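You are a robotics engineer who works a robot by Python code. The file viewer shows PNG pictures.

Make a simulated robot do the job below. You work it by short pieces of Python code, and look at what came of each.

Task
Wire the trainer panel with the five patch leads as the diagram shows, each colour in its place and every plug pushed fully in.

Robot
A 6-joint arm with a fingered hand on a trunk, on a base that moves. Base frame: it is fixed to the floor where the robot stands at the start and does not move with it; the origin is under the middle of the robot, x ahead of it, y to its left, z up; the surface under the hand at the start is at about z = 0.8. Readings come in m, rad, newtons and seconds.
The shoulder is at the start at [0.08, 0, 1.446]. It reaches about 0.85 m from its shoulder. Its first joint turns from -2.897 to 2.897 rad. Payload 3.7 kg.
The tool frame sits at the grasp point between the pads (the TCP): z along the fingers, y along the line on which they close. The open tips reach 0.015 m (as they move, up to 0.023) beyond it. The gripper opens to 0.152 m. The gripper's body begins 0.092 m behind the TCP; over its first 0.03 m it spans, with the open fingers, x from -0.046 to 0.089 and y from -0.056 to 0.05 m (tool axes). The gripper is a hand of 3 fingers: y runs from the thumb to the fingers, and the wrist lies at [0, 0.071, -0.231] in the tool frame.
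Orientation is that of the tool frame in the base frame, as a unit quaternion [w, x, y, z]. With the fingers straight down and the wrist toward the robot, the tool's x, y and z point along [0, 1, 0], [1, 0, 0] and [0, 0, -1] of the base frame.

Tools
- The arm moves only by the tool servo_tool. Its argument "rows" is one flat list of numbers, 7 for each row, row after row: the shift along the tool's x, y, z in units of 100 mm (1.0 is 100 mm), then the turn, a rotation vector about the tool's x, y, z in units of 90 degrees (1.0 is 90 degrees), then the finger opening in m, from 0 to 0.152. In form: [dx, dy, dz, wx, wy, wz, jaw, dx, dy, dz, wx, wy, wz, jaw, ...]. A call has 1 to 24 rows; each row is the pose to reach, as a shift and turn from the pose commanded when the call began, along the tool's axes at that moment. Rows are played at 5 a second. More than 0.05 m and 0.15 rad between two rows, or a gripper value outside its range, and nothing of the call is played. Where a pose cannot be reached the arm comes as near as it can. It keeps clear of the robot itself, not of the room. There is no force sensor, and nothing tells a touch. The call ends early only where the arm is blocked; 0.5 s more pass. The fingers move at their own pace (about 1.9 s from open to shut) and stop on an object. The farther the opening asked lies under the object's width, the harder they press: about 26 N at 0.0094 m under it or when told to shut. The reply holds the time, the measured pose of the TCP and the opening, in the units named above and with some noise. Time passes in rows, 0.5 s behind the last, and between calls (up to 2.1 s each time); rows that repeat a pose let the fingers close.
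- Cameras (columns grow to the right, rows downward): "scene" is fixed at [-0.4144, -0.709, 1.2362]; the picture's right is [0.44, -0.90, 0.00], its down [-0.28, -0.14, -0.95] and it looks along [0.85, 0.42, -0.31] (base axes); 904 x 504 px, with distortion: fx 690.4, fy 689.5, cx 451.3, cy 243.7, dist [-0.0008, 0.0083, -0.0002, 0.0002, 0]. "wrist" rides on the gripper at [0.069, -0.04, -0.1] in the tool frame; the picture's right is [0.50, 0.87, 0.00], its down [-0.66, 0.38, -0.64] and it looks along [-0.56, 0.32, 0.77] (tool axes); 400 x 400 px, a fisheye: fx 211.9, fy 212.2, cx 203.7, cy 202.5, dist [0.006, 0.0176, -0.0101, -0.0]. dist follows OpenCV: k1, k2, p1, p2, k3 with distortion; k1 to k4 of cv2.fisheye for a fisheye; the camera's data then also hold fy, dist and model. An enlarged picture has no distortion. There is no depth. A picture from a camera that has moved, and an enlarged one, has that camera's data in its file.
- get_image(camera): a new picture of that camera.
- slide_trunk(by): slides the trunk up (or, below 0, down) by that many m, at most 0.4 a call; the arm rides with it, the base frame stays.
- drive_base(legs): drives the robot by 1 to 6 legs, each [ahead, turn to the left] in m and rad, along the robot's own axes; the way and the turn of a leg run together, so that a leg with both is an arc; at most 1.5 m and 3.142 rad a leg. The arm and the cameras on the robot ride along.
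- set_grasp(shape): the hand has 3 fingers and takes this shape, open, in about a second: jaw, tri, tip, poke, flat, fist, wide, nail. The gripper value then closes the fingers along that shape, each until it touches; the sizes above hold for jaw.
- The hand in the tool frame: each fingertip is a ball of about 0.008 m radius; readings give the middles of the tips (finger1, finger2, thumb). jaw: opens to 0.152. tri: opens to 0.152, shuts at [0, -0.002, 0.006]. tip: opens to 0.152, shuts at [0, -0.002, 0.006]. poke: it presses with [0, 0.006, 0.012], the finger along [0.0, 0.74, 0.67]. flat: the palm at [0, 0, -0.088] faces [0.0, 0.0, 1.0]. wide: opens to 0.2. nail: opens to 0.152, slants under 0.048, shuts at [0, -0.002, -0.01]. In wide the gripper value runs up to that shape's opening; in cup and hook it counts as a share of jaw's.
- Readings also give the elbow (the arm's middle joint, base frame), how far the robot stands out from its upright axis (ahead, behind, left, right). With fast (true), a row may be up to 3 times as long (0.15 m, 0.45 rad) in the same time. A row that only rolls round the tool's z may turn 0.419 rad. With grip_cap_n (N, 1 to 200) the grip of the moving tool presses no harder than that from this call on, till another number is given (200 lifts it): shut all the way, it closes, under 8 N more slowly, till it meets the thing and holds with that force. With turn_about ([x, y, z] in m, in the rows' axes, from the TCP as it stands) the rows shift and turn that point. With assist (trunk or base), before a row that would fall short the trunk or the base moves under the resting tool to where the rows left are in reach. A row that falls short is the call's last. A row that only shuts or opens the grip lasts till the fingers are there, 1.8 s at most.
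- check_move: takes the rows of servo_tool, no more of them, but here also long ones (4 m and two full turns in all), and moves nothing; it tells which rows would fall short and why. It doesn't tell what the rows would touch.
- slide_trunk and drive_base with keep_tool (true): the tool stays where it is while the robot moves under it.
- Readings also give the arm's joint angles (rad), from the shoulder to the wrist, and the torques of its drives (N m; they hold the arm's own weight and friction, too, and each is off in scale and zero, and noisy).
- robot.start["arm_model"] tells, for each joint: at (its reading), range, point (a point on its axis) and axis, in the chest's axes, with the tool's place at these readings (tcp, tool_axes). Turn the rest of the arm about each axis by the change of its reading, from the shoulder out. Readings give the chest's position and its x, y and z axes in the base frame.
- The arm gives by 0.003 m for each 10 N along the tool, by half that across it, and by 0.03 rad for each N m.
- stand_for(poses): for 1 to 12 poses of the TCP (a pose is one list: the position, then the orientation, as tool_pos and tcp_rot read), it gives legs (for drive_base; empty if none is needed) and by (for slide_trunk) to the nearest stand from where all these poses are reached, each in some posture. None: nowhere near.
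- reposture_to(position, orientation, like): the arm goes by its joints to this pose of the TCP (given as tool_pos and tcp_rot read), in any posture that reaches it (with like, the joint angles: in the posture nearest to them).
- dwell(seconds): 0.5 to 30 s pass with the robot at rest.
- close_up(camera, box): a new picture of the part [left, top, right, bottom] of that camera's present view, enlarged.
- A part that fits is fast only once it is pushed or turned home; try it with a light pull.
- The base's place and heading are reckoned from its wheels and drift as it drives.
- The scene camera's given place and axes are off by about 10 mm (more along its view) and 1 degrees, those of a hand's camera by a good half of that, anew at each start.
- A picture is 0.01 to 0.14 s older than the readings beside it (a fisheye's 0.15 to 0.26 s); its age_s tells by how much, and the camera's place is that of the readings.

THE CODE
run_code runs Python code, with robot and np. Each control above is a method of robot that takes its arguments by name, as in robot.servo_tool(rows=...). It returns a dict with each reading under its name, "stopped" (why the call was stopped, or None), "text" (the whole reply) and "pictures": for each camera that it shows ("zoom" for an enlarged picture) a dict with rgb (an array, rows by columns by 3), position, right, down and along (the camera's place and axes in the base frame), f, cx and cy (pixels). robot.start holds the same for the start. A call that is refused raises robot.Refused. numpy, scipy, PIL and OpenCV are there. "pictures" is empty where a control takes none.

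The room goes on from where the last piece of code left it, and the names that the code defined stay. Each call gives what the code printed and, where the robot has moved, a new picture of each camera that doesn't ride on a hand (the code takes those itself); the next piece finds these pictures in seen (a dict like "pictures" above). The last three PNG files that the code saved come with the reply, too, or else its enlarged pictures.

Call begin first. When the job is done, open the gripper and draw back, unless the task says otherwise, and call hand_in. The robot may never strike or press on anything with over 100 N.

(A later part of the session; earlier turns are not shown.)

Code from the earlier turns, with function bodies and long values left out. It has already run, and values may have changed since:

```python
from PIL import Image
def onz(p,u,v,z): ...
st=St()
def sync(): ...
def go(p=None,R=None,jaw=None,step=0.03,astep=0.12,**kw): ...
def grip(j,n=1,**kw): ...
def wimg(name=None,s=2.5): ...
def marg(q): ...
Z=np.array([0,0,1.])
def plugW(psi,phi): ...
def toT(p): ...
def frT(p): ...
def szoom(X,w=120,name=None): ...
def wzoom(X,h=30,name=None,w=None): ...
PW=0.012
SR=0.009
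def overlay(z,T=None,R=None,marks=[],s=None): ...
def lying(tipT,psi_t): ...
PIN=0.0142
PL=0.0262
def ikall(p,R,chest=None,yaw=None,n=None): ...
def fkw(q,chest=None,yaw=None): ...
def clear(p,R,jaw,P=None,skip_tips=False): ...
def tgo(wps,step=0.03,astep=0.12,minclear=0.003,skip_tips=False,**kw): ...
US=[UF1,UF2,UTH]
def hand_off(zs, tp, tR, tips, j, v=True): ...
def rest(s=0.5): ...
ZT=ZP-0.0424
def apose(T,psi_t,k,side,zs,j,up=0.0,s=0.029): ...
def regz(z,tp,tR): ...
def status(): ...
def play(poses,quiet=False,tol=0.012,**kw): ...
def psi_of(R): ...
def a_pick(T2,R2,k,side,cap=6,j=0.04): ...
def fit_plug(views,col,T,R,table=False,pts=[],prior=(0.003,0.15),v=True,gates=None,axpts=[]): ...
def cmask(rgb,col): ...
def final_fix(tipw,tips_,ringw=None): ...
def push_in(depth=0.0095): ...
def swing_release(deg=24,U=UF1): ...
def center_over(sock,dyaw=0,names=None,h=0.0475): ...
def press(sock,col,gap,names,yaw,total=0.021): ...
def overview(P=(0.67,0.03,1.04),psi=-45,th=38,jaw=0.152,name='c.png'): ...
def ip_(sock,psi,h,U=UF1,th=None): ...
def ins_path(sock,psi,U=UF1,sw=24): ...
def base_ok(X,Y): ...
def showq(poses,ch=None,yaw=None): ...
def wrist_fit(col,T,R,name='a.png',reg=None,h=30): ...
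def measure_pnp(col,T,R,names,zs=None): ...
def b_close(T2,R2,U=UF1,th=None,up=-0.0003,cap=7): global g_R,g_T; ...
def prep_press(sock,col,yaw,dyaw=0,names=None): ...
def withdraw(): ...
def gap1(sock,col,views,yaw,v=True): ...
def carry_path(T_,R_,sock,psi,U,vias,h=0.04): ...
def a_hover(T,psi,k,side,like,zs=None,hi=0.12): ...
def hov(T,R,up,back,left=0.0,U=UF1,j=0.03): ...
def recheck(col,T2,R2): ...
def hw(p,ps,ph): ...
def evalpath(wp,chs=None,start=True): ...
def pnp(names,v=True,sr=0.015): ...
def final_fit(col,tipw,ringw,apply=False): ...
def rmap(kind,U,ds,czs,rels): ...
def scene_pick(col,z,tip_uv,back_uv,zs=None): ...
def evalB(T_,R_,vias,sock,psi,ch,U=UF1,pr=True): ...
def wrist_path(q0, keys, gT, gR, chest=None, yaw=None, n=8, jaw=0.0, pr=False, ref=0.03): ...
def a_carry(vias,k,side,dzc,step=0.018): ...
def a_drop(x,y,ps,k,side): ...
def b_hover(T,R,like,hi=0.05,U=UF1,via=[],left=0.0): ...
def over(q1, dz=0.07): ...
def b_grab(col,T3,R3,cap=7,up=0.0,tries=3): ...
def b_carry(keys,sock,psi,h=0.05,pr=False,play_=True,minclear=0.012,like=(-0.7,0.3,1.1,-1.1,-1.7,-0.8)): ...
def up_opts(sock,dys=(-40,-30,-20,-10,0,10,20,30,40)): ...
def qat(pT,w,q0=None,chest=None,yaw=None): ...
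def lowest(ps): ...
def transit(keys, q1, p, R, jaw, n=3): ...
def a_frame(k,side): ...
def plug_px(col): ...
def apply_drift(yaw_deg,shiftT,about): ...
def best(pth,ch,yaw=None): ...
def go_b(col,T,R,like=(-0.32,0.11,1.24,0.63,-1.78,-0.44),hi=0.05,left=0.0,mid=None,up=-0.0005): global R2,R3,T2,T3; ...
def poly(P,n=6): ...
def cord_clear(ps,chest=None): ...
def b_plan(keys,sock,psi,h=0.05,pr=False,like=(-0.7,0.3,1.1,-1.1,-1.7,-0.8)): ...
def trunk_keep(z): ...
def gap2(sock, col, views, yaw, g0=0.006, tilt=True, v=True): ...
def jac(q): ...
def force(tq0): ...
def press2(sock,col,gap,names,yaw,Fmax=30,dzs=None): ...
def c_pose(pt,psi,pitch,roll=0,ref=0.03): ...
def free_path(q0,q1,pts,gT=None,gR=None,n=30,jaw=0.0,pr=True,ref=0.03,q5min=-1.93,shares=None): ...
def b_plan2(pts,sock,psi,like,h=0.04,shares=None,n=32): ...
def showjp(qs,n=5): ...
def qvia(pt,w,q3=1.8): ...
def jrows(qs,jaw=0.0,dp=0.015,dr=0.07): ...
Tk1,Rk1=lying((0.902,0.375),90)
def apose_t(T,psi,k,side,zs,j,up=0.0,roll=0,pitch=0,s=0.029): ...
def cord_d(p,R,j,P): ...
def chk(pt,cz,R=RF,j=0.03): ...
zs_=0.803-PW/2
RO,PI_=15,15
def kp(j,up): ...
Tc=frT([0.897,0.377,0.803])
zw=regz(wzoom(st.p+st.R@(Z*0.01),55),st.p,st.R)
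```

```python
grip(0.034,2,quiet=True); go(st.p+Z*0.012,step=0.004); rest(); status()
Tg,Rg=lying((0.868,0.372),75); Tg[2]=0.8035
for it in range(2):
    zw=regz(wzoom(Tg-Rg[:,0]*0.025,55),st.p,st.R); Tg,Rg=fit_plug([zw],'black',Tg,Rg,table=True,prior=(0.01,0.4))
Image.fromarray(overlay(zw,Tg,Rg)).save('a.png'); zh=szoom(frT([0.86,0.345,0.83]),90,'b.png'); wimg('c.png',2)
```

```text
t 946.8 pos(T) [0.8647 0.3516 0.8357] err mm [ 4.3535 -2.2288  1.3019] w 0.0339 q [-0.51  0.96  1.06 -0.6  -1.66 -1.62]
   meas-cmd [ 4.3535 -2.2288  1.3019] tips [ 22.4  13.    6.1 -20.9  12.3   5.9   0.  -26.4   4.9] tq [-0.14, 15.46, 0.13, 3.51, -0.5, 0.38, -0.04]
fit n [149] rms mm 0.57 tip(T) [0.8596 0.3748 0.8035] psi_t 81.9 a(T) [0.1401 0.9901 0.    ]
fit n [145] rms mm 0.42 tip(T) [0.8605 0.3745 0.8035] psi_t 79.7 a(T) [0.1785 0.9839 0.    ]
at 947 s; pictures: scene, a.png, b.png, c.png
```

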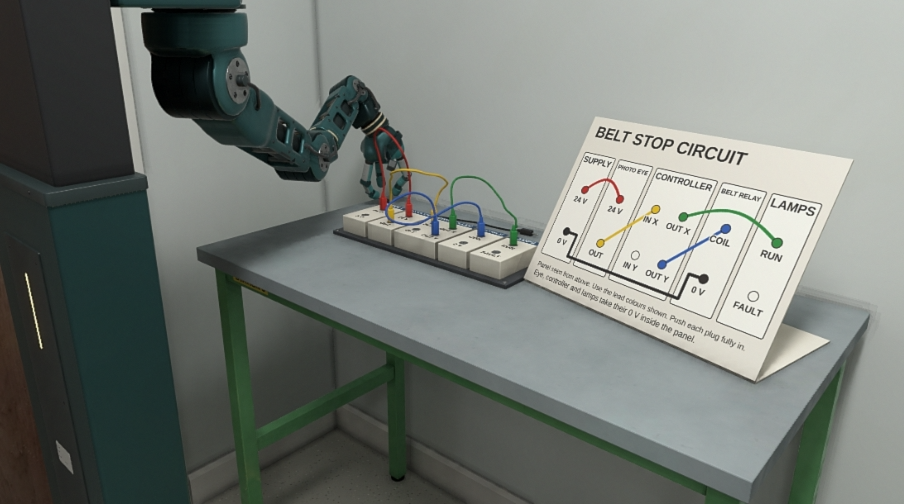

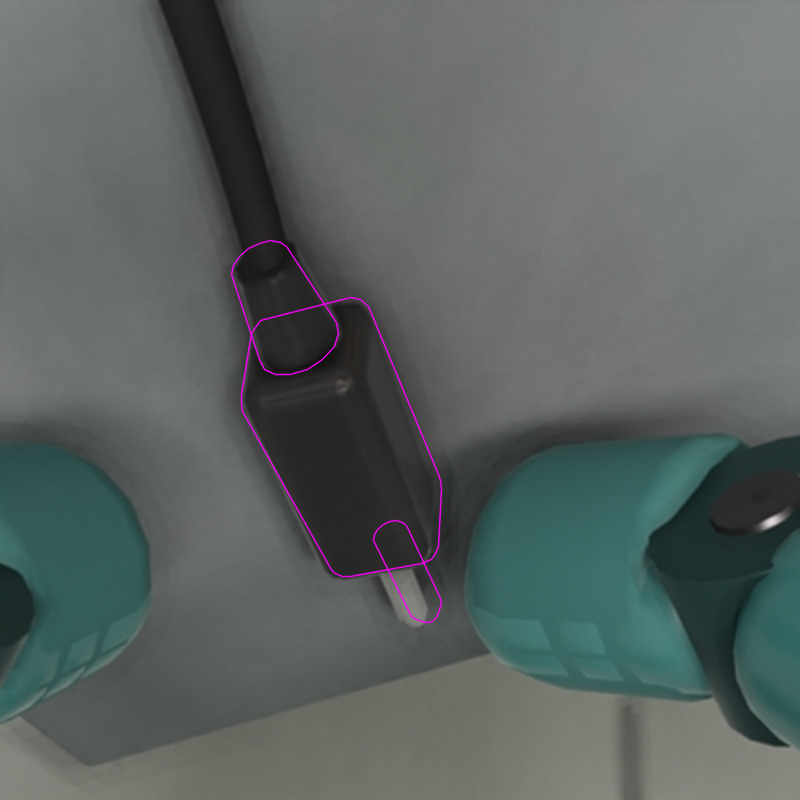

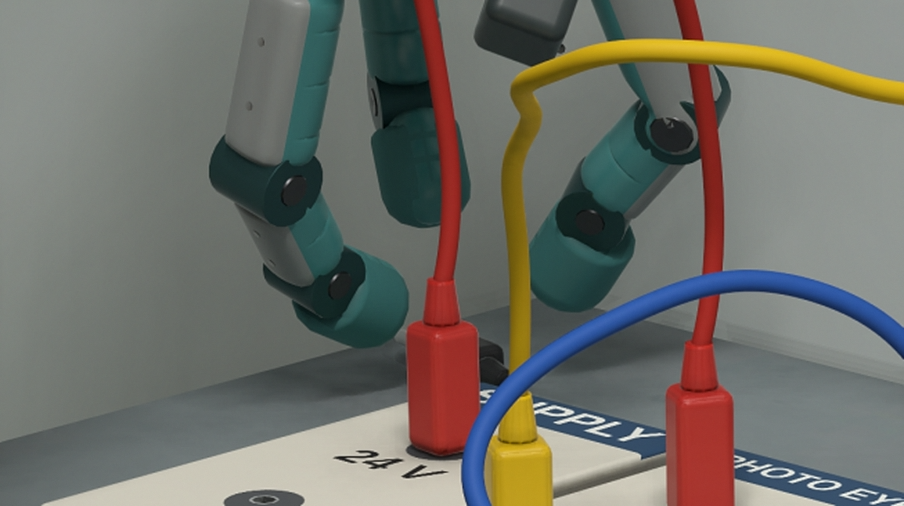

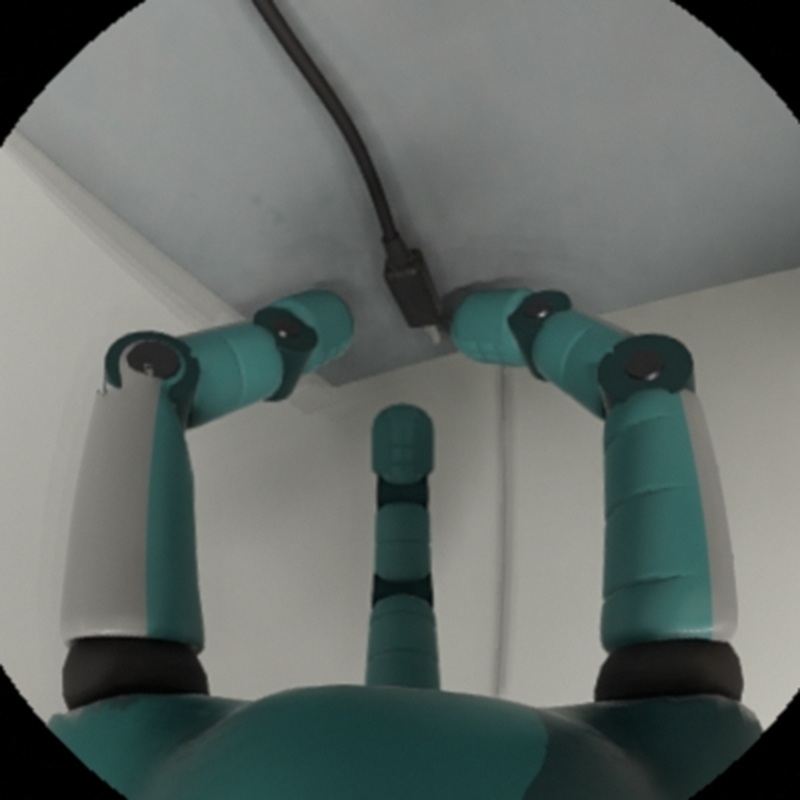

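```python
Tg,Rg=fit_plug([zw],'black',Tg,Rg,table=True,prior=(0.01,0.4),pts=[(zw,417/2,620/2)]); Image.fromarray(overlay(zw,Tg,Rg)).save('a.png'); pg=psi_of(Rg)
for k,side,dpsi in ((0,1,0),(0,1,12),(2,-1,0),(2,-1,-12),(1,1,0),(1,1,12)):
    for RO,PI_ in ((0,0),(0,8),(5,5),(8,5)):
        for cz in (1.15,):
            ch=st.chest.copy(); ch[2]=cz; p,R,j=apose_t(Tg,pg+dpsi,k,side,0.7975,0.03,0.001,RO,PI_)
            for s in ikall(p,R,ch):
                if s[4]<0: P=fkw(s,ch)[2]; print(k,side,dpsi,RO,PI_,cz,np.round(s,2),clear(p,R,j,P,True),cord_d(p,R,j,P))
```

```text
fit n [136] rms mm 0.36 tip(T) [0.862  0.3744 0.8035] psi_t 77.0 a(T) [0.2249 0.9744 0.    ]
0 1 12 8 5 1.15 [-0.54  1.16  0.54 -0.7  -1.55 -1.53] (0.0262, 'table', 2) (0.058, 'red')
2 -1 0 0 0 1.15 [-0.51  1.    0.9  -0.45 -1.36 -2.44] (0.032, 'table', 2) (0.041, 'red')
2 -1 0 0 8 1.15 [-0.47  0.91  1.09 -0.33 -1.36 -2.45] (0.027, 'table', 2) (0.022, 'red')
2 -1 0 5 5 1.15 [-0.51  0.87  1.13 -0.45 -1.35 -2.43] (0.0271, 'table', 2) (0.038, 'red')
2 -1 0 8 5 1.15 [-0.52  0.84  1.19 -0.49 -1.33 -2.42] (0.0259, 'table', 2) (0.043, 'red')
2 -1 -12 0 0 1.15 [-0.54  1.03  0.82 -0.56 -1.43 -2.22] (0.032, 'table', 2) (0.054, 'red')
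2 -1 -12 0 8 1.15 [-0.5   0.92  1.07 -0.47 -1.44 -2.24] (0.027, 'table', 2) (0.038, 'red')
2 -1 -12 5 5 1.15 [-0.55  0.9   1.07 -0.59 -1.43 -2.22] (0.0271, 'table', 2) (0.055, 'red')
2 -1 -12 8 5 1.15 [-0.57  0.88  1.11 -0.64 -1.42 -2.2 ] (0.0259, 'table', 2) (0.062, 'red')
1 1 0 0 0 1.15 [-0.38  0.98  0.93  0.3  -1.28  2.69] (-0.0269, 'wall', 19) (-0.01, 'red')
1 1 0 0 8 1.15 [-0.33  0.9   1.07  0.43 -1.26  2.68] (-0.0231, 'wall', 19) (-0.038, 'red')
1 1 0 5 5 1.15 [-0.37  0.86  1.15  0.33 -1.26  2.69] (-0.0146, 'wall', 19) (-0.022, 'red')
1 1 0 8 5 1.15 [-0.38  0.83  1.22  0.29 -1.24  2.69] (-0.0084, 'wall', 19) (-0.018, 'red')
1 1 12 0 0 1.15 [-0.35  1.05  0.78  0.44 -1.29  2.45] (-0.0356, 'wall', 19) (-0.02, 'red')
1 1 12 0 8 1.15 [-0.3   0.99  0.88  0.59 -1.28  2.43] (-0.035, 'wall', 19) (-0.034, 'red')
1 1 12 5 5 1.15 [-0.33  0.92  1.02  0.5  -1.29  2.45] (-0.0251, 'wall', 19) (-0.035, 'red')
1 1 12 8 5 1.15 [-0.34  0.88  1.11  0.47 -1.28  2.45] (-0.0188, 'wall', 19) (-0.035, 'red')
at 947 s; pictures: a.png
```

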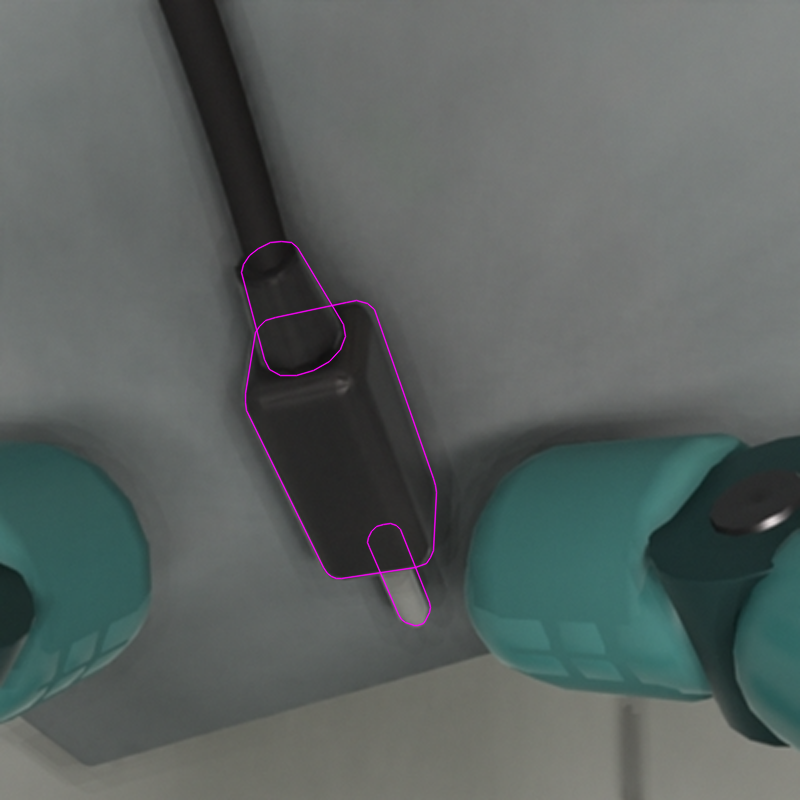

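```python
k,side=2,-1
if tgo([(st.p+Z*0.008,st.R,0.036),apose(Tg,pg,k,side,0.7975,0.036,0.025),apose(Tg,pg,k,side,0.7975,0.036,0.012)],step=0.008,astep=0.08):
    rest(); status()
    zh=szoom(frT([0.86,0.345,0.83]),90); off,d=hand_off([zh],st.p,st.R,st.tips,st.r['width']); print(toT(off)*1000)
    Image.fromarray(overlay(zh,marks=[st.p+off+st.R@t for t in st.tips])).save('b.png')
    Tg[2]=ZT+PW/2-off[2]
    for it in range(2):
        zw=regz(wzoom(Tg-Rg[:,0]*0.025,55),st.p,st.R); Tg,Rg=fit_plug([zw],'black',Tg,Rg,table=True,prior=(0.01,0.2))
    Image.fromarray(overlay(zw,Tg,Rg)).save('a.png')
for ps_ in (80,100,120,140):
    for pt in ((0.7,0.36),(0.5,0.35)):
        ch=st.chest.copy(); ch[2]=1.42 if pt[0]<0.6 else 1.33
        p,R,j=apose(frT([pt[0],pt[1],0]),ps_,k,side,ZT,0.0,0.01); print(ps_,pt,[np.round(s,2) for s in ikall(p,R,ch)])
```

```text
trace: err 0.0001 marg 0.32 dq 0.07 clear (0.012, 'table', 0) qend [-0.51  1.01  0.93 -0.45 -1.4  -2.46]
t 950.9 pos(T) [0.8552 0.3461 0.8272] err mm [ 3.2288 -1.951   1.7   ] w 0.0356 q [-0.51  1.03  0.9  -0.45 -1.39 -2.46]
   meas-cmd [ 3.2281 -1.851   1.7   ] tips [ 23.   12.7   6.1 -22.3  12.7   5.5  -0.2 -27.4   6. ] tq [0.41, 16.2, 0.62, 4.73, -0.51, 0.33, -0.06]
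hand off right/up mm [2.6284 1.0832] n 80 rms 0.37
[ 2.1159 -1.5841  1.0466]
fit n [37] rms mm 0.53 tip(T) [0.8735 0.3782 0.8044] psi_t 55.8 a(T) [0.5615 0.8275 0.    ]
fit n [54] rms mm 0.62 tip(T) [0.8559 0.387  0.8044] psi_t 97.7 a(T) [-0.1338  0.991   0.    ]
80 (0.7, 0.36) [array([-0.66,  0.37,  1.45, -0.5 , -1.33, -2.33])]
80 (0.5, 0.35) [array([-1.07, -0.06,  1.69, -0.66, -1.4 , -1.87])]
100 (0.7, 0.36) [array([-0.59,  0.35,  1.48, -0.28, -1.19, -2.72])]
100 (0.5, 0.35) [array([-0.99, -0.11,  1.74, -0.53, -1.15, -2.24])]
120 (0.7, 0.36) []
120 (0.5, 0.35) [array([-0.88, -0.13,  1.75, -0.27, -0.97, -2.72])]
140 (0.7, 0.36) [array([-0.47,  0.41,  1.38,  0.29, -1.16,  2.7 ])]
140 (0.5, 0.35) []
at 951 s; pictures: scene, b.png, a.png
```

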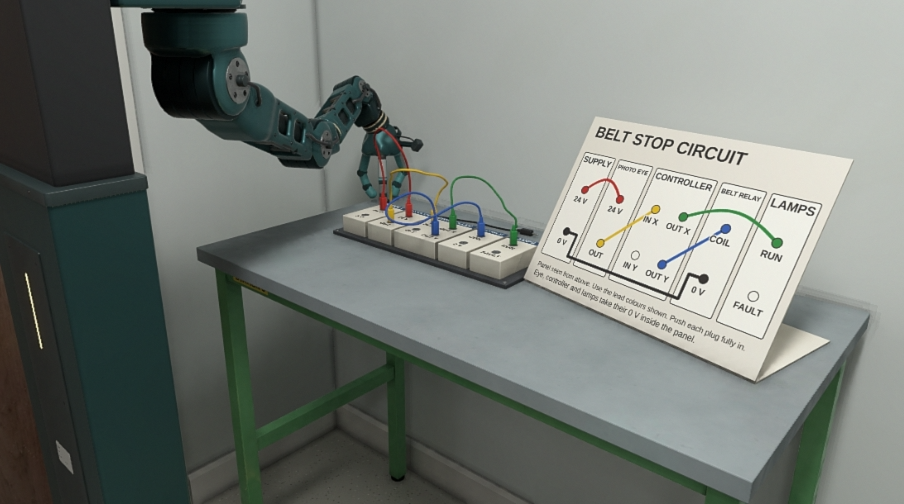

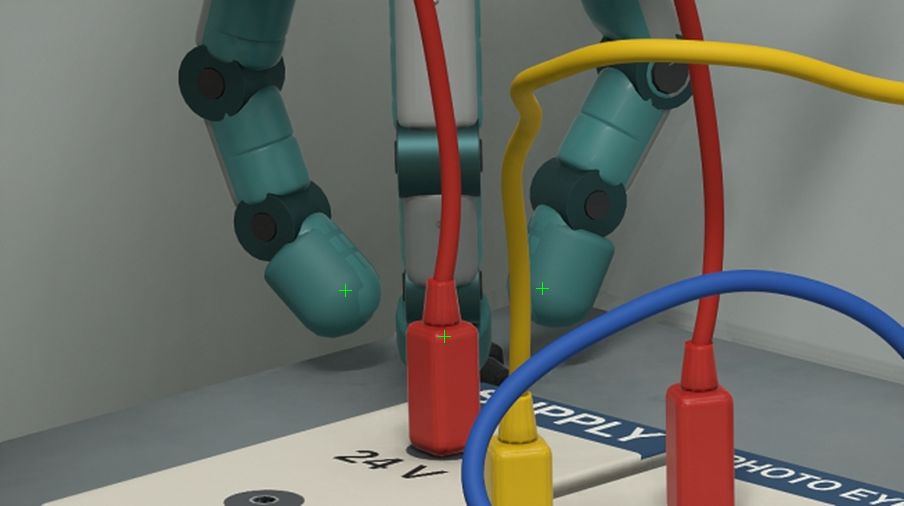

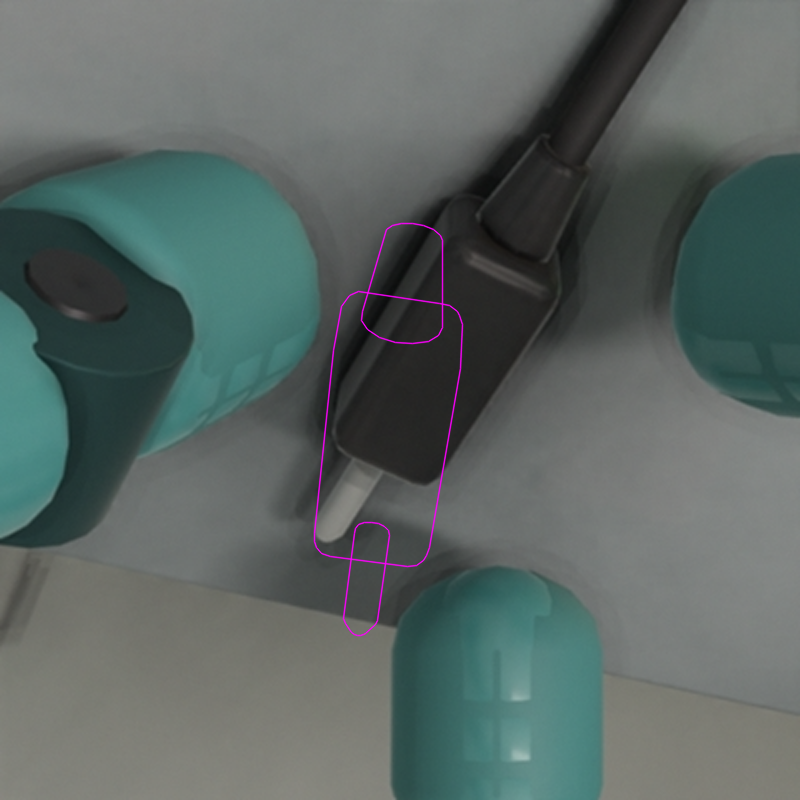

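```python
def pick2(z,tip,back,zc,s=2,name='a.png'):
    u=lambda p:((p[0]+0.5)/s-0.5,(p[1]+0.5)/s-0.5)
    A=onz(z,*u(tip),zc); B=onz(z,*u(back),zc); L=np.linalg.norm(A-B); a=(A-B)/L; ps=np.degrees(np.arctan2(a[1],a[0]))
    R=plugW(ps,0); T=(A+B)/2+R[:,0]*(PIN+PL+SR)/2; print('length %.1f (model %.1f)'%(L*1000,(PIN+PL+SR)*1000),'tip(T)',toT(T),'psi %.1f'%psi_of(R))
    if name: Image.fromarray(overlay(z,T,R,s=s)).save(name)
    return T,R
Tg,Rg=pick2(zw,(326,535),(566,154),Tg[2])
```

```text
length 49.4 (model 49.4) tip(T) [0.8624 0.3746 0.8044] psi 77.6
at 951 s; pictures: a.png
```

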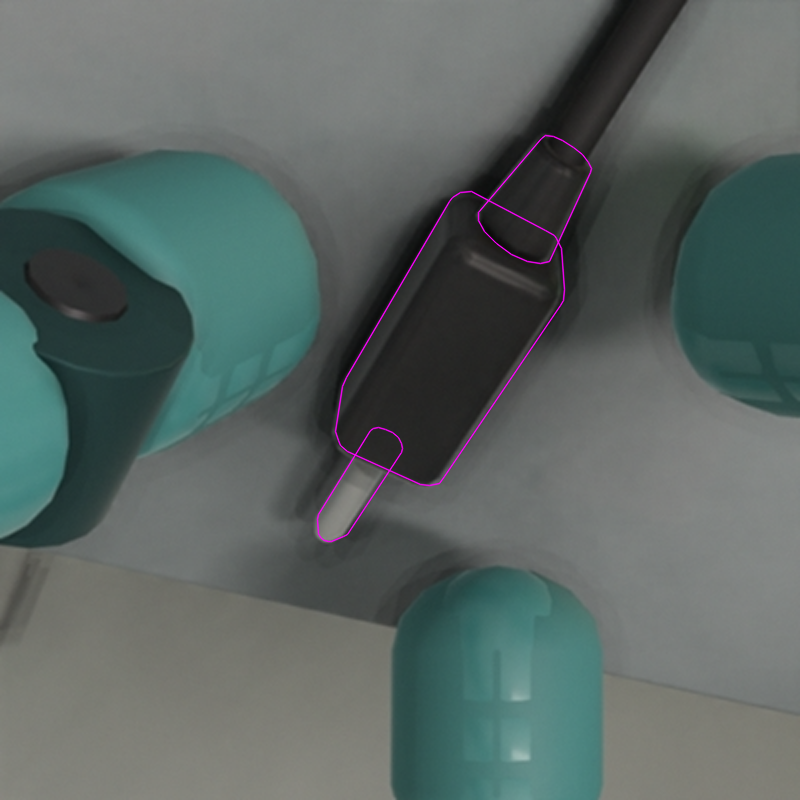

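```python
dzc=a_pick(Tg,Rg,k,side,j=0.036); rest(); status(); wimg('a.png',2); szoom(frT([0.86,0.345,0.84]),100,'b.png')
def chkA(x,y,ps_,up,cz):
    ch=st.chest.copy(); ch[2]=cz; p,R,j=apose(frT([x,y,0]),ps_,k,side,ZT,0.0,up); r=[]
    for s in ikall(p,R,ch):
        if s[4]<0 and abs(s[3])<1.6: P=fkw(s,ch)[2]; r.append((np.round(s,2).tolist(),round(float(marg(s)),2),clear(p,R,j,P,True),cord_d(p,R,j,P)))
    print((x,y,ps_,up),cz,r)
for x,y,ps_ in ((0.82,0.375,85),(0.75,0.375,92),(0.68,0.375,100),(0.58,0.37,110),(0.48,0.36,120)):
    for cz in (1.145,1.25,1.35,1.45): chkA(x,y,ps_,0.018,cz)
```

```text
w 0.0162 [ 14.3   8.2   6.2 -12.9   7.6   5.2   0.  -17.5   6. ]
w 0.016 [ 14.3   8.2   6.2 -11.7   6.5   6.2   0.4 -16.3   5.8]
   meas-cmd [ 4.249  -2.6389  2.7512] tips [ 14.3   8.2   6.2 -12.6   6.8   4.6   0.4 -16.3   5.8] tq [-0.08, 16.81, -0.04, 3.9, -0.33, 0.35, -0.06]
(0.82, 0.375, 85, 0.018) 1.145 [([-0.53, 0.88, 1.25, -0.37, -1.53, -2.64], 0.36, (0.051, 'table', 2), (0.051, 'red'))]
(0.82, 0.375, 85, 0.018) 1.25 [([-0.53, 0.77, 1.06, -0.39, -1.25, -2.53], 0.48, (0.051, 'table', 2), (0.062, 'red'))]
(0.82, 0.375, 85, 0.018) 1.35 [([-0.53, 0.82, 0.59, -0.5, -0.86, -2.31], 0.55, (0.051, 'table', 2), (0.077, 'red'))]
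(0.82, 0.375, 85, 0.018) 1.45 []
(0.75, 0.375, 92, 0.018) 1.145 [([-0.58, 0.71, 1.62, -0.34, -1.7, -2.76], 0.24, (0.0349, 'table', 30), (0.069, 'red'))]
(0.75, 0.375, 92, 0.018) 1.25 [([-0.58, 0.57, 1.46, -0.34, -1.41, -2.66], 0.34, (0.051, 'table', 2), (0.069, 'red'))]
(0.75, 0.375, 92, 0.018) 1.35 [([-0.58, 0.52, 1.16, -0.38, -1.08, -2.53], 0.47, (0.051, 'table', 2), (0.069, 'red'))]
(0.75, 0.375, 92, 0.018) 1.45 [([-0.58, 0.67, 0.47, -0.61, -0.61, -2.19], 0.43, (0.051, 'table', 2), (0.069, 'red'))]
(0.68, 0.375, 100, 0.018) 1.145 [([-0.65, 0.58, 1.9, -0.3, -1.83, -2.86], 0.15, (0.0042, 'table', 30), (0.044, 'red'))]
(0.68, 0.375, 100, 0.018) 1.25 [([-0.65, 0.4, 1.75, -0.29, -1.51, -2.76], 0.24, (0.051, 'table', 2), (0.044, 'red'))]
(0.68, 0.375, 100, 0.018) 1.35 [([-0.65, 0.32, 1.48, -0.32, -1.18, -2.65], 0.35, (0.051, 'table', 2), (0.044, 'red'))]
(0.68, 0.375, 100, 0.018) 1.45 [([-0.65, 0.36, 1.04, -0.41, -0.8, -2.48], 0.52, (0.051, 'table', 2), (0.044, 'red'))]
(0.58, 0.37, 110, 0.018) 1.145 [([-0.78, 0.42, 2.24, -0.29, -1.99, -2.94], 0.02, (-0.0265, 'table', 30), (0.078, 'red'))]
(0.58, 0.37, 110, 0.018) 1.25 [([-0.78, 0.2, 2.08, -0.26, -1.62, -2.83], 0.17, (0.051, 'table', 2), (0.078, 'red'))]
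(0.58, 0.37, 110, 0.018) 1.35 [([-0.78, 0.09, 1.81, -0.28, -1.26, -2.73], 0.27, (0.051, 'table', 2), (0.078, 'red'))]
(0.58, 0.37, 110, 0.018) 1.45 [([-0.78, 0.09, 1.43, -0.34, -0.89, -2.6], 0.41, (0.051, 'table', 2), (0.078, 'red'))]
(0.48, 0.36, 120, 0.018) 1.145 []
(0.48, 0.36, 120, 0.018) 1.25 [([-0.97, 0.0, 2.33, -0.28, -1.68, -2.83], 0.17, (0.051, 'table', 2), (0.152, 'red'))]
(0.48, 0.36, 120, 0.018) 1.35 [([-0.97, -0.13, 2.05, -0.29, -1.28, -2.72], 0.29, (0.051, 'table', 2), (0.152, 'red'))]
(0.48, 0.36, 120, 0.018) 1.45 [([-0.97, -0.13, 1.67, -0.35, -0.92, -2.58], 0.42, (0.051, 'table', 2), (0.152, 'red'))]
at 955 s; pictures: scene, a.png, b.png
```

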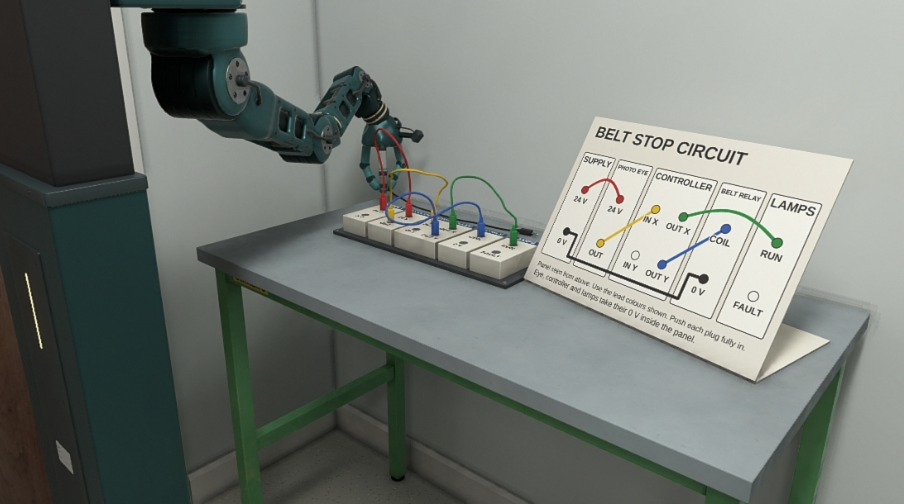

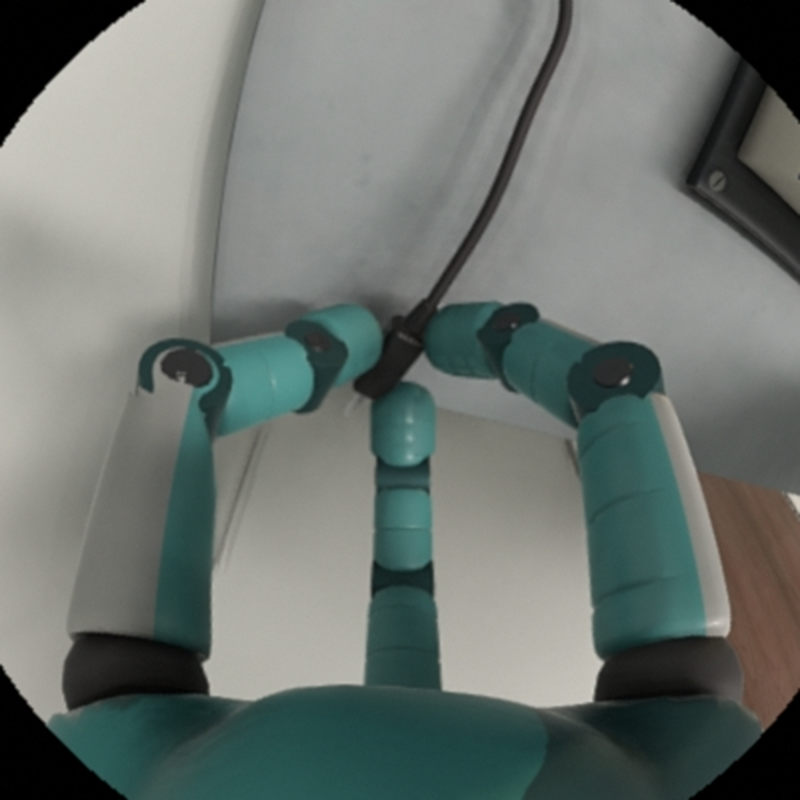

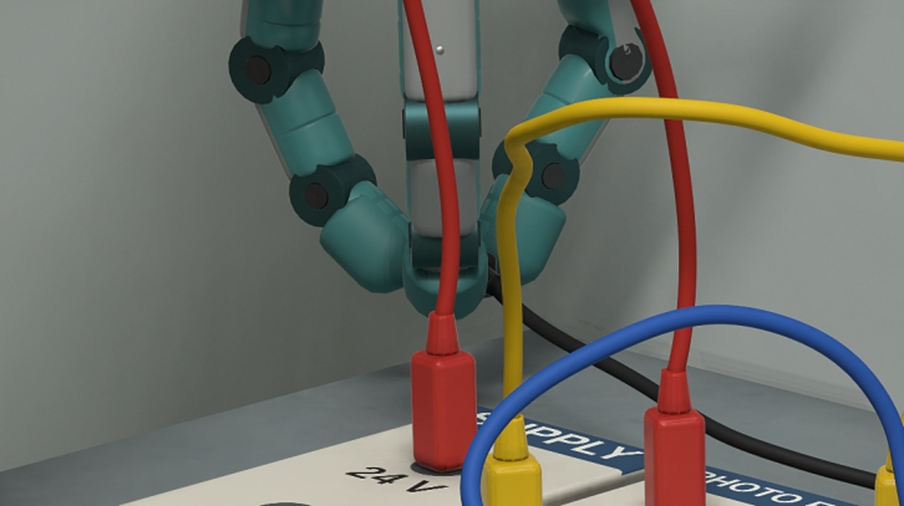

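```python
ok=a_carry([(0.80,0.378,87,0.016)],k,side,dzc,step=0.012)
if ok:
    trunk_keep(1.29); ok=a_carry([(0.74,0.378,93,0.016),(0.67,0.375,100,0.016)],k,side,dzc,step=0.012); rest(); status(); wimg('a.png',2); szoom(frT([0.78,0.2,0.85]),300,'b.png')
```

```text
trace: err 0.0000 marg 0.33 dq 0.13 clear (0.0451, 'wall', 17) qend [-0.55  0.83  1.36 -0.36 -1.58 -2.67]
t 957.0 pos(T) [0.7986 0.3482 0.8321] err mm [ 3.664  -2.0742  1.6512] w 0.0176 q [-0.55  0.84  1.35 -0.36 -1.57 -2.67]
base(T) [0.2118 0.0955 0.    ] yaw_t -0.7 chest z 1.2888 tcp(T) [0.7978 0.3492 0.8313] stopped None
trace: err 0.0002 marg 0.30 dq 0.09 clear (0.0473, 'table', 2) qend [-0.67  0.34  1.69 -0.31 -1.39 -2.71]
t 962.6 pos(T) [0.6752 0.3441 0.8335] err mm [ 3.547  -2.7197  3.0512] w 0.0185 q [-0.65  0.35  1.68 -0.3  -1.39 -2.72]
   meas-cmd [ 3.847  -2.7176  2.8512] tips [ 13.5   8.4   4.5 -12.6   8.    5.1   0.4 -16.3   5.8] tq [0.31, 11.35, 0.27, 4.14, -0.33, 0.47, -0.1]
at 963 s; pictures: scene, a.png, b.png
```

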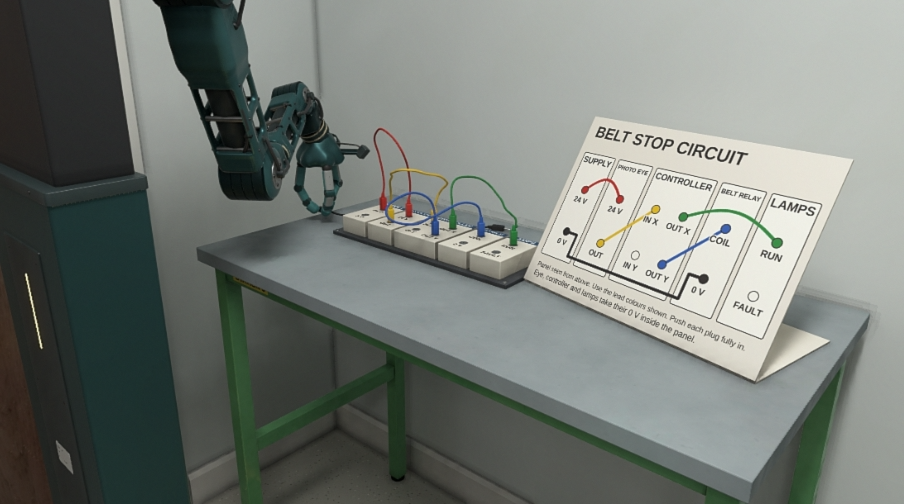

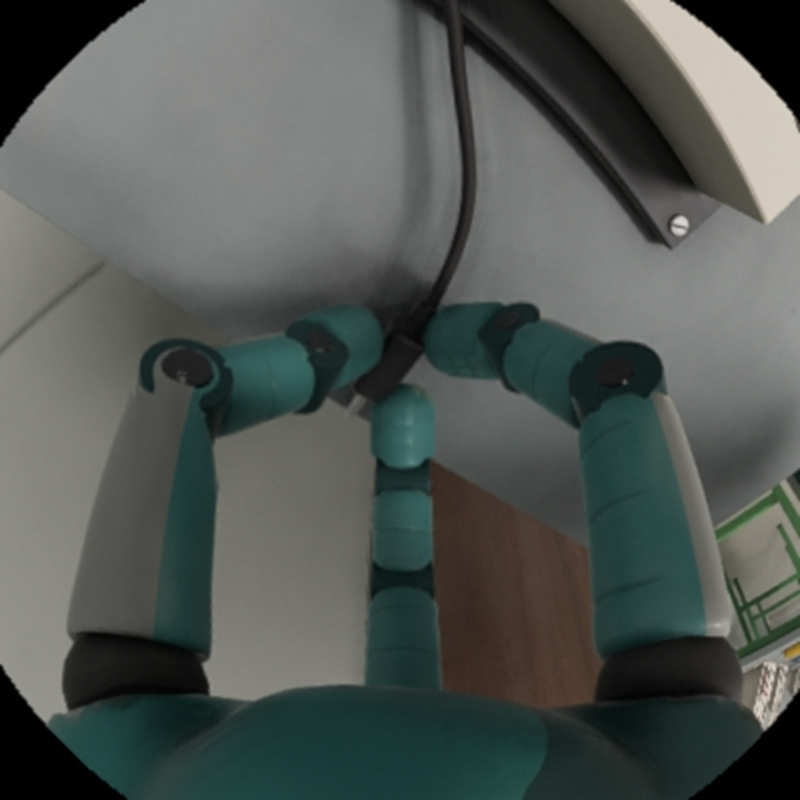

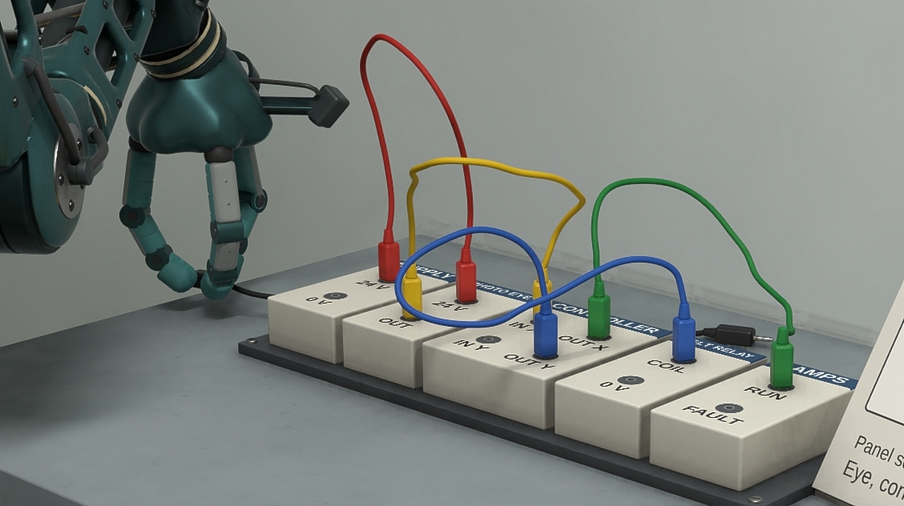

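```python
trunk_keep(1.43); ok=a_carry([(0.58,0.37,111,0.014),(0.48,0.355,122,0.014)],k,side,dzc,step=0.01); rest(); status(); wimg('a.png',2); szoom(frT([0.68,0.2,0.85]),300,'b.png')
```

```text
base(T) [0.2118 0.0955 0.    ] yaw_t -0.7 chest z 1.4278 tcp(T) [0.6762 0.3442 0.8331] stopped None
trace: err 0.0002 marg 0.32 dq 0.05 clear (0.046, 'table', 2) qend [-0.95 -0.15  1.76 -0.29 -0.96 -2.67]
t 970.2 pos(T) [0.4978 0.3269 0.8306] err mm [ 5.2507 -2.9066  2.1512] w 0.0168 q [-0.93 -0.15  1.76 -0.28 -0.97 -2.69]
   meas-cmd [ 5.5507 -2.9044  2.1512] tips [ 13.5   8.4   4.5 -13.5   8.7   5.1   0.4 -16.3   5.8] tq [-0.29, 5.36, 0.5, 3.93, -0.29, 0.44, -0.1]
at 971 s; pictures: scene, a.png, b.png
```

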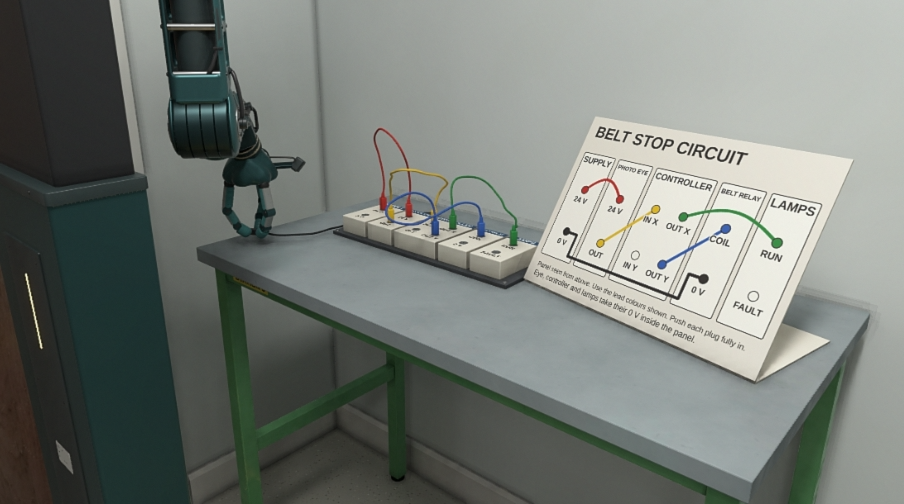

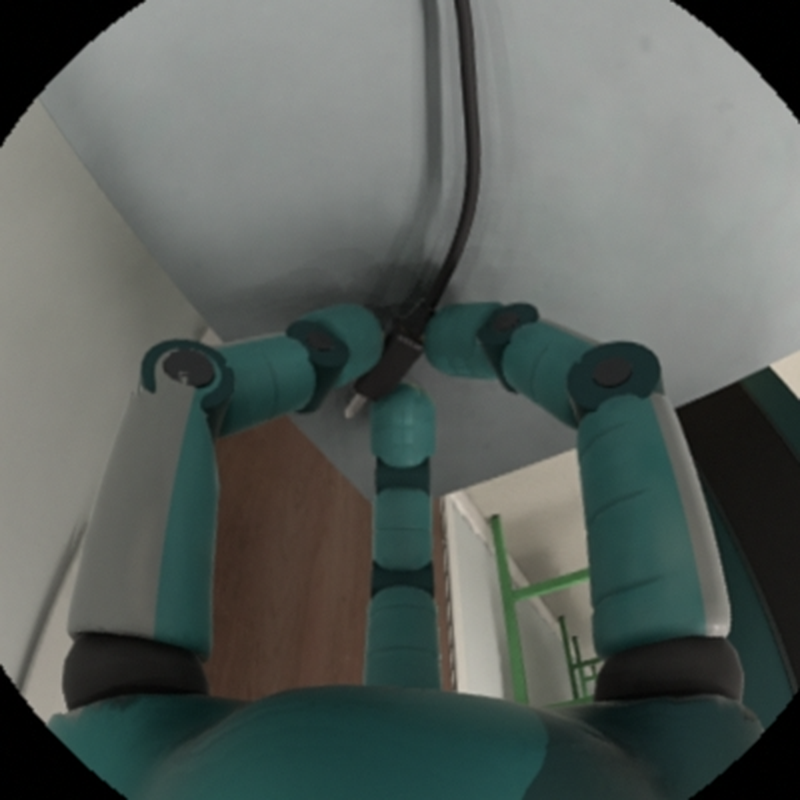

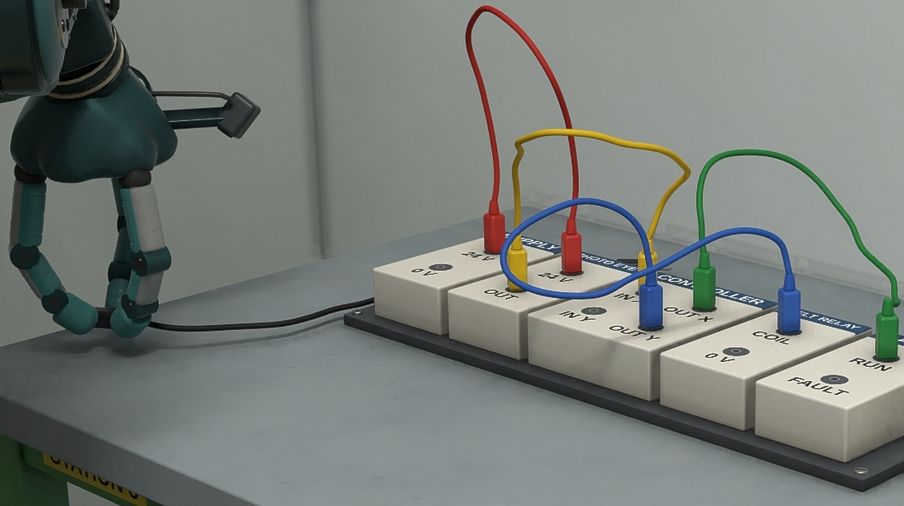

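```python
sync(); st.jaw=0.0
ok=a_drop(0.483,0.35,125,k,side); wimg('a.png',2); z=szoom(frT([0.495,0.33,0.81]),110,'b.png')
```

```text
hand off right/up mm [-0.8466 -1.9558] n 89 rms 0.40
dz 1.9
trace: err 0.0001 marg 0.23 dq 0.03 clear (0.0359, 'table', 2) qend [-0.91 -0.15  1.72 -0.24 -0.9  -2.77]
t 972.5 pos(T) [0.4939 0.3234 0.8177] err mm [-2.5054  0.1044 -0.6637] w 0.0178 q [-0.92 -0.16  1.72 -0.23 -0.9  -2.77]
t 975.9 pos(T) [0.4955 0.3248 0.8584] err mm [-0.6119  1.018   0.0363] w 0.0593 q [-0.91 -0.16  1.88 -0.21 -1.05 -2.82]
at 976 s; pictures: scene, a.png, b.png
```

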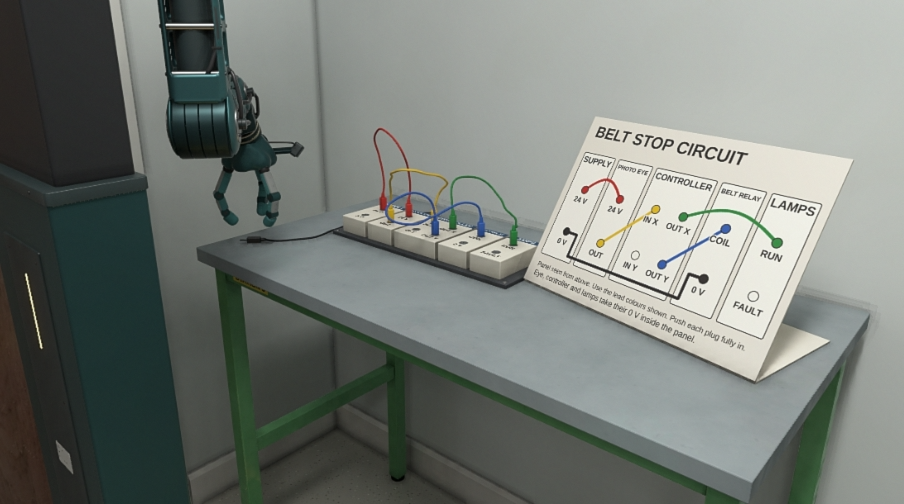

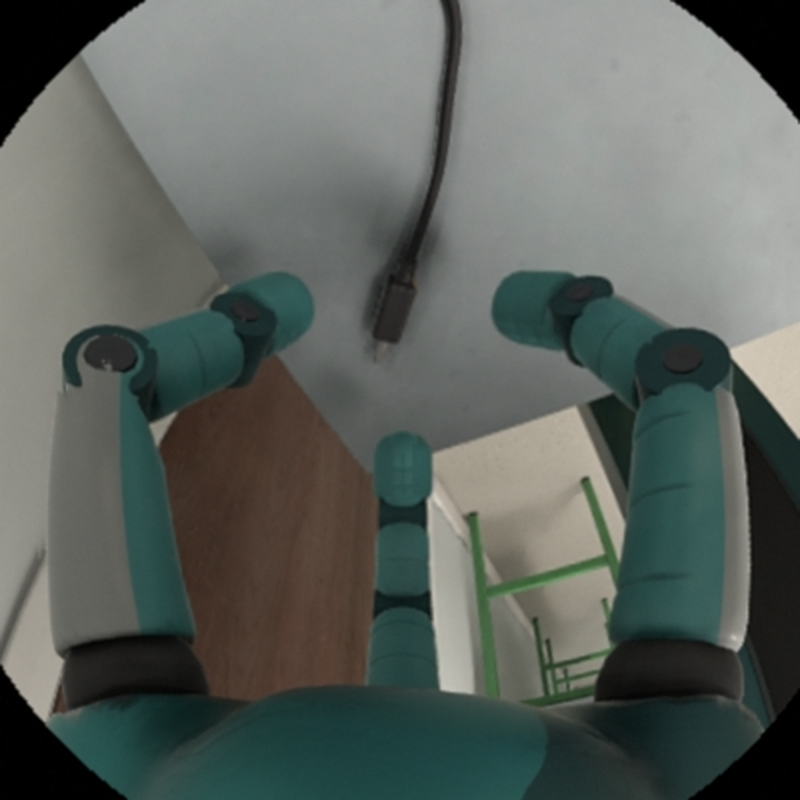

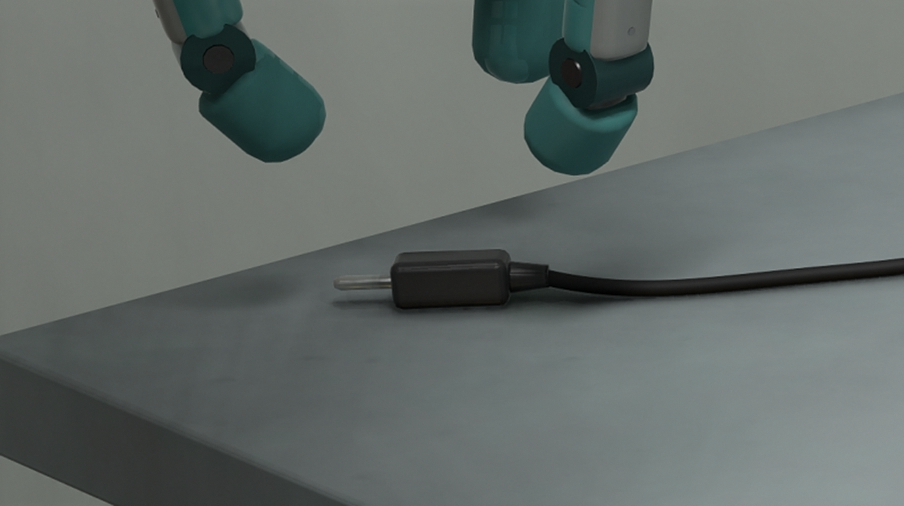

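```python
Tg,Rg=pick2(z,(334,284),(549,275),ZT+PW/2,s=1,name='b.png'); pg=psi_of(Rg)
trunk_keep(1.47)
for k_,s_ in ((0,-1),(1,1)):
    p,R,j=apose(Tg,pg,k_,s_,ZT,0.04,0.03); print(k_,s_,[np.round(s,2) for s in ikall(p,R)])
    for x,y,ps_ in ((0.5,-0.22,-90),(0.5,-0.22,-75),(0.52,-0.18,-90)):
        p,R,j=apose(frT([x,y,0]),ps_,k_,s_,ZT,0.0,0.0); print('   ',x,y,ps_,[np.round(s,2) for s in ikall(p,R)])
for x,y,ps_ in ((0.5,-0.22,-90),(0.5,-0.22,-75),(0.5,-0.22,-105),(0.53,-0.2,-90)):
    T_,R_=lying((x,y),ps_)
    for cz in (1.47,1.42,1.37):
        ch=st.chest.copy(); ch[2]=cz; r=[]
        for up,back in ((0.035,0.022),(0,0)):
            p,R,j=hov(T_,R_,up,back); S=ikall(p,R,ch); r.append([(np.round(s,2).tolist(),cord_d(p,R,j,fkw(s,ch)[2])) for s in S if s[4]<0])
        print(x,y,ps_,cz,r)
```

```text
length 49.6 (model 49.4) tip(T) [0.4712 0.3456 0.8055] psi 140.3
base(T) [0.2118 0.0955 0.    ] yaw_t -0.7 chest z 1.4694 tcp(T) [0.4964 0.3236 0.8582] stopped None
0 -1 [array([-0.69,  0.18,  1.28,  0.54, -1.92,  0.91])]
    0.5 -0.22 -90 [array([ 0.87,  0.  ,  1.38, -0.16, -0.7 , -2.9 ])]
    0.5 -0.22 -75 [array([ 0.96, -0.01,  1.4 ,  0.18, -0.71,  2.86])]
    0.52 -0.18 -90 [array([ 0.72, -0.04,  1.43,  2.85,  0.74,  0.46]), array([ 0.72, -0.04,  1.43, -0.3 , -0.74, -2.68])]
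1 1 [array([-0.64, -0.01,  1.52,  0.69, -1.34,  1.75])]
    0.5 -0.22 -90 [array([ 0.73,  0.14,  1.21, -0.72, -1.27, -1.59])]
    0.5 -0.22 -75 [array([ 0.77,  0.07,  1.3 , -0.68, -1.09, -1.85])]
    0.52 -0.18 -90 [array([ 0.59,  0.11,  1.25, -0.71, -1.36, -1.5 ])]
0.5 -0.22 -90 1.47 [[([0.58, -0.28, 1.57, -0.06, -0.53, 1.79], (0.075, 'blue'))], [([0.67, -0.19, 1.35, 0.09, -0.4, 1.59], (0.084, 'blue'))]]
0.5 -0.22 -90 1.42 [[([0.58, -0.32, 1.8, -0.04, -0.72, 1.77], (0.075, 'blue'))], [([0.67, -0.26, 1.62, 0.06, -0.6, 1.62], (0.084, 'blue'))]]
0.5 -0.22 -90 1.37 [[([0.58, -0.34, 2.01, -0.04, -0.91, 1.76], (0.075, 'blue'))], [([0.67, -0.29, 1.84, 0.05, -0.79, 1.63], (0.084, 'blue'))]]
0.5 -0.22 -75 1.47 [[([0.88, -0.34, 1.62, 0.59, -0.68, 0.82], (0.1, 'blue'))], [([0.93, -0.24, 1.39, 0.72, -0.61, 0.64], (0.107, 'blue'))]]
0.5 -0.22 -75 1.42 [[([0.88, -0.39, 1.85, 0.49, -0.83, 0.96], (0.1, 'blue'))], [([0.93, -0.3, 1.65, 0.58, -0.76, 0.83], (0.107, 'blue'))]]
0.5 -0.22 -75 1.37 [[([0.88, -0.41, 2.05, 0.43, -1.0, 1.06], (0.1, 'blue'))], [([0.93, -0.34, 1.87, 0.49, -0.92, 0.95], (0.107, 'blue'))]]
0.5 -0.22 -105 1.47 [[([0.4, -0.15, 1.46, -0.52, -0.68, 2.49], (0.058, 'blue'))], [([0.5, -0.09, 1.25, -0.55, -0.51, 2.48], (0.066, 'blue'))]]
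0.5 -0.22 -105 1.42 [[([0.4, -0.19, 1.7, -0.43, -0.85, 2.36], (0.058, 'blue'))], [([0.5, -0.15, 1.53, -0.41, -0.69, 2.31], (0.066, 'blue'))]]
0.5 -0.22 -105 1.37 [[([0.4, -0.21, 1.9, -0.38, -1.03, 2.27], (0.058, 'blue'))], [([0.5, -0.19, 1.75, -0.34, -0.87, 2.21], (0.066, 'blue'))]]
0.53 -0.2 -90 1.47 [[([0.41, -0.23, 1.53, -0.27, -0.57, 2.09], (0.045, 'blue'))], [([0.5, -0.15, 1.32, -0.19, -0.42, 1.97], (0.05, 'blue'))]]
0.53 -0.2 -90 1.42 [[([0.41, -0.28, 1.77, -0.21, -0.76, 2.02], (0.045, 'blue'))], [([0.5, -0.22, 1.59, -0.14, -0.61, 1.9], (0.05, 'blue'))]]
0.53 -0.2 -90 1.37 [[([0.41, -0.29, 1.97, -0.18, -0.94, 1.97], (0.045, 'blue'))], [([0.5, -0.25, 1.81, -0.11, -0.8, 1.87], (0.05, 'blue'))]]
at 978 s; pictures: scene, b.png
```

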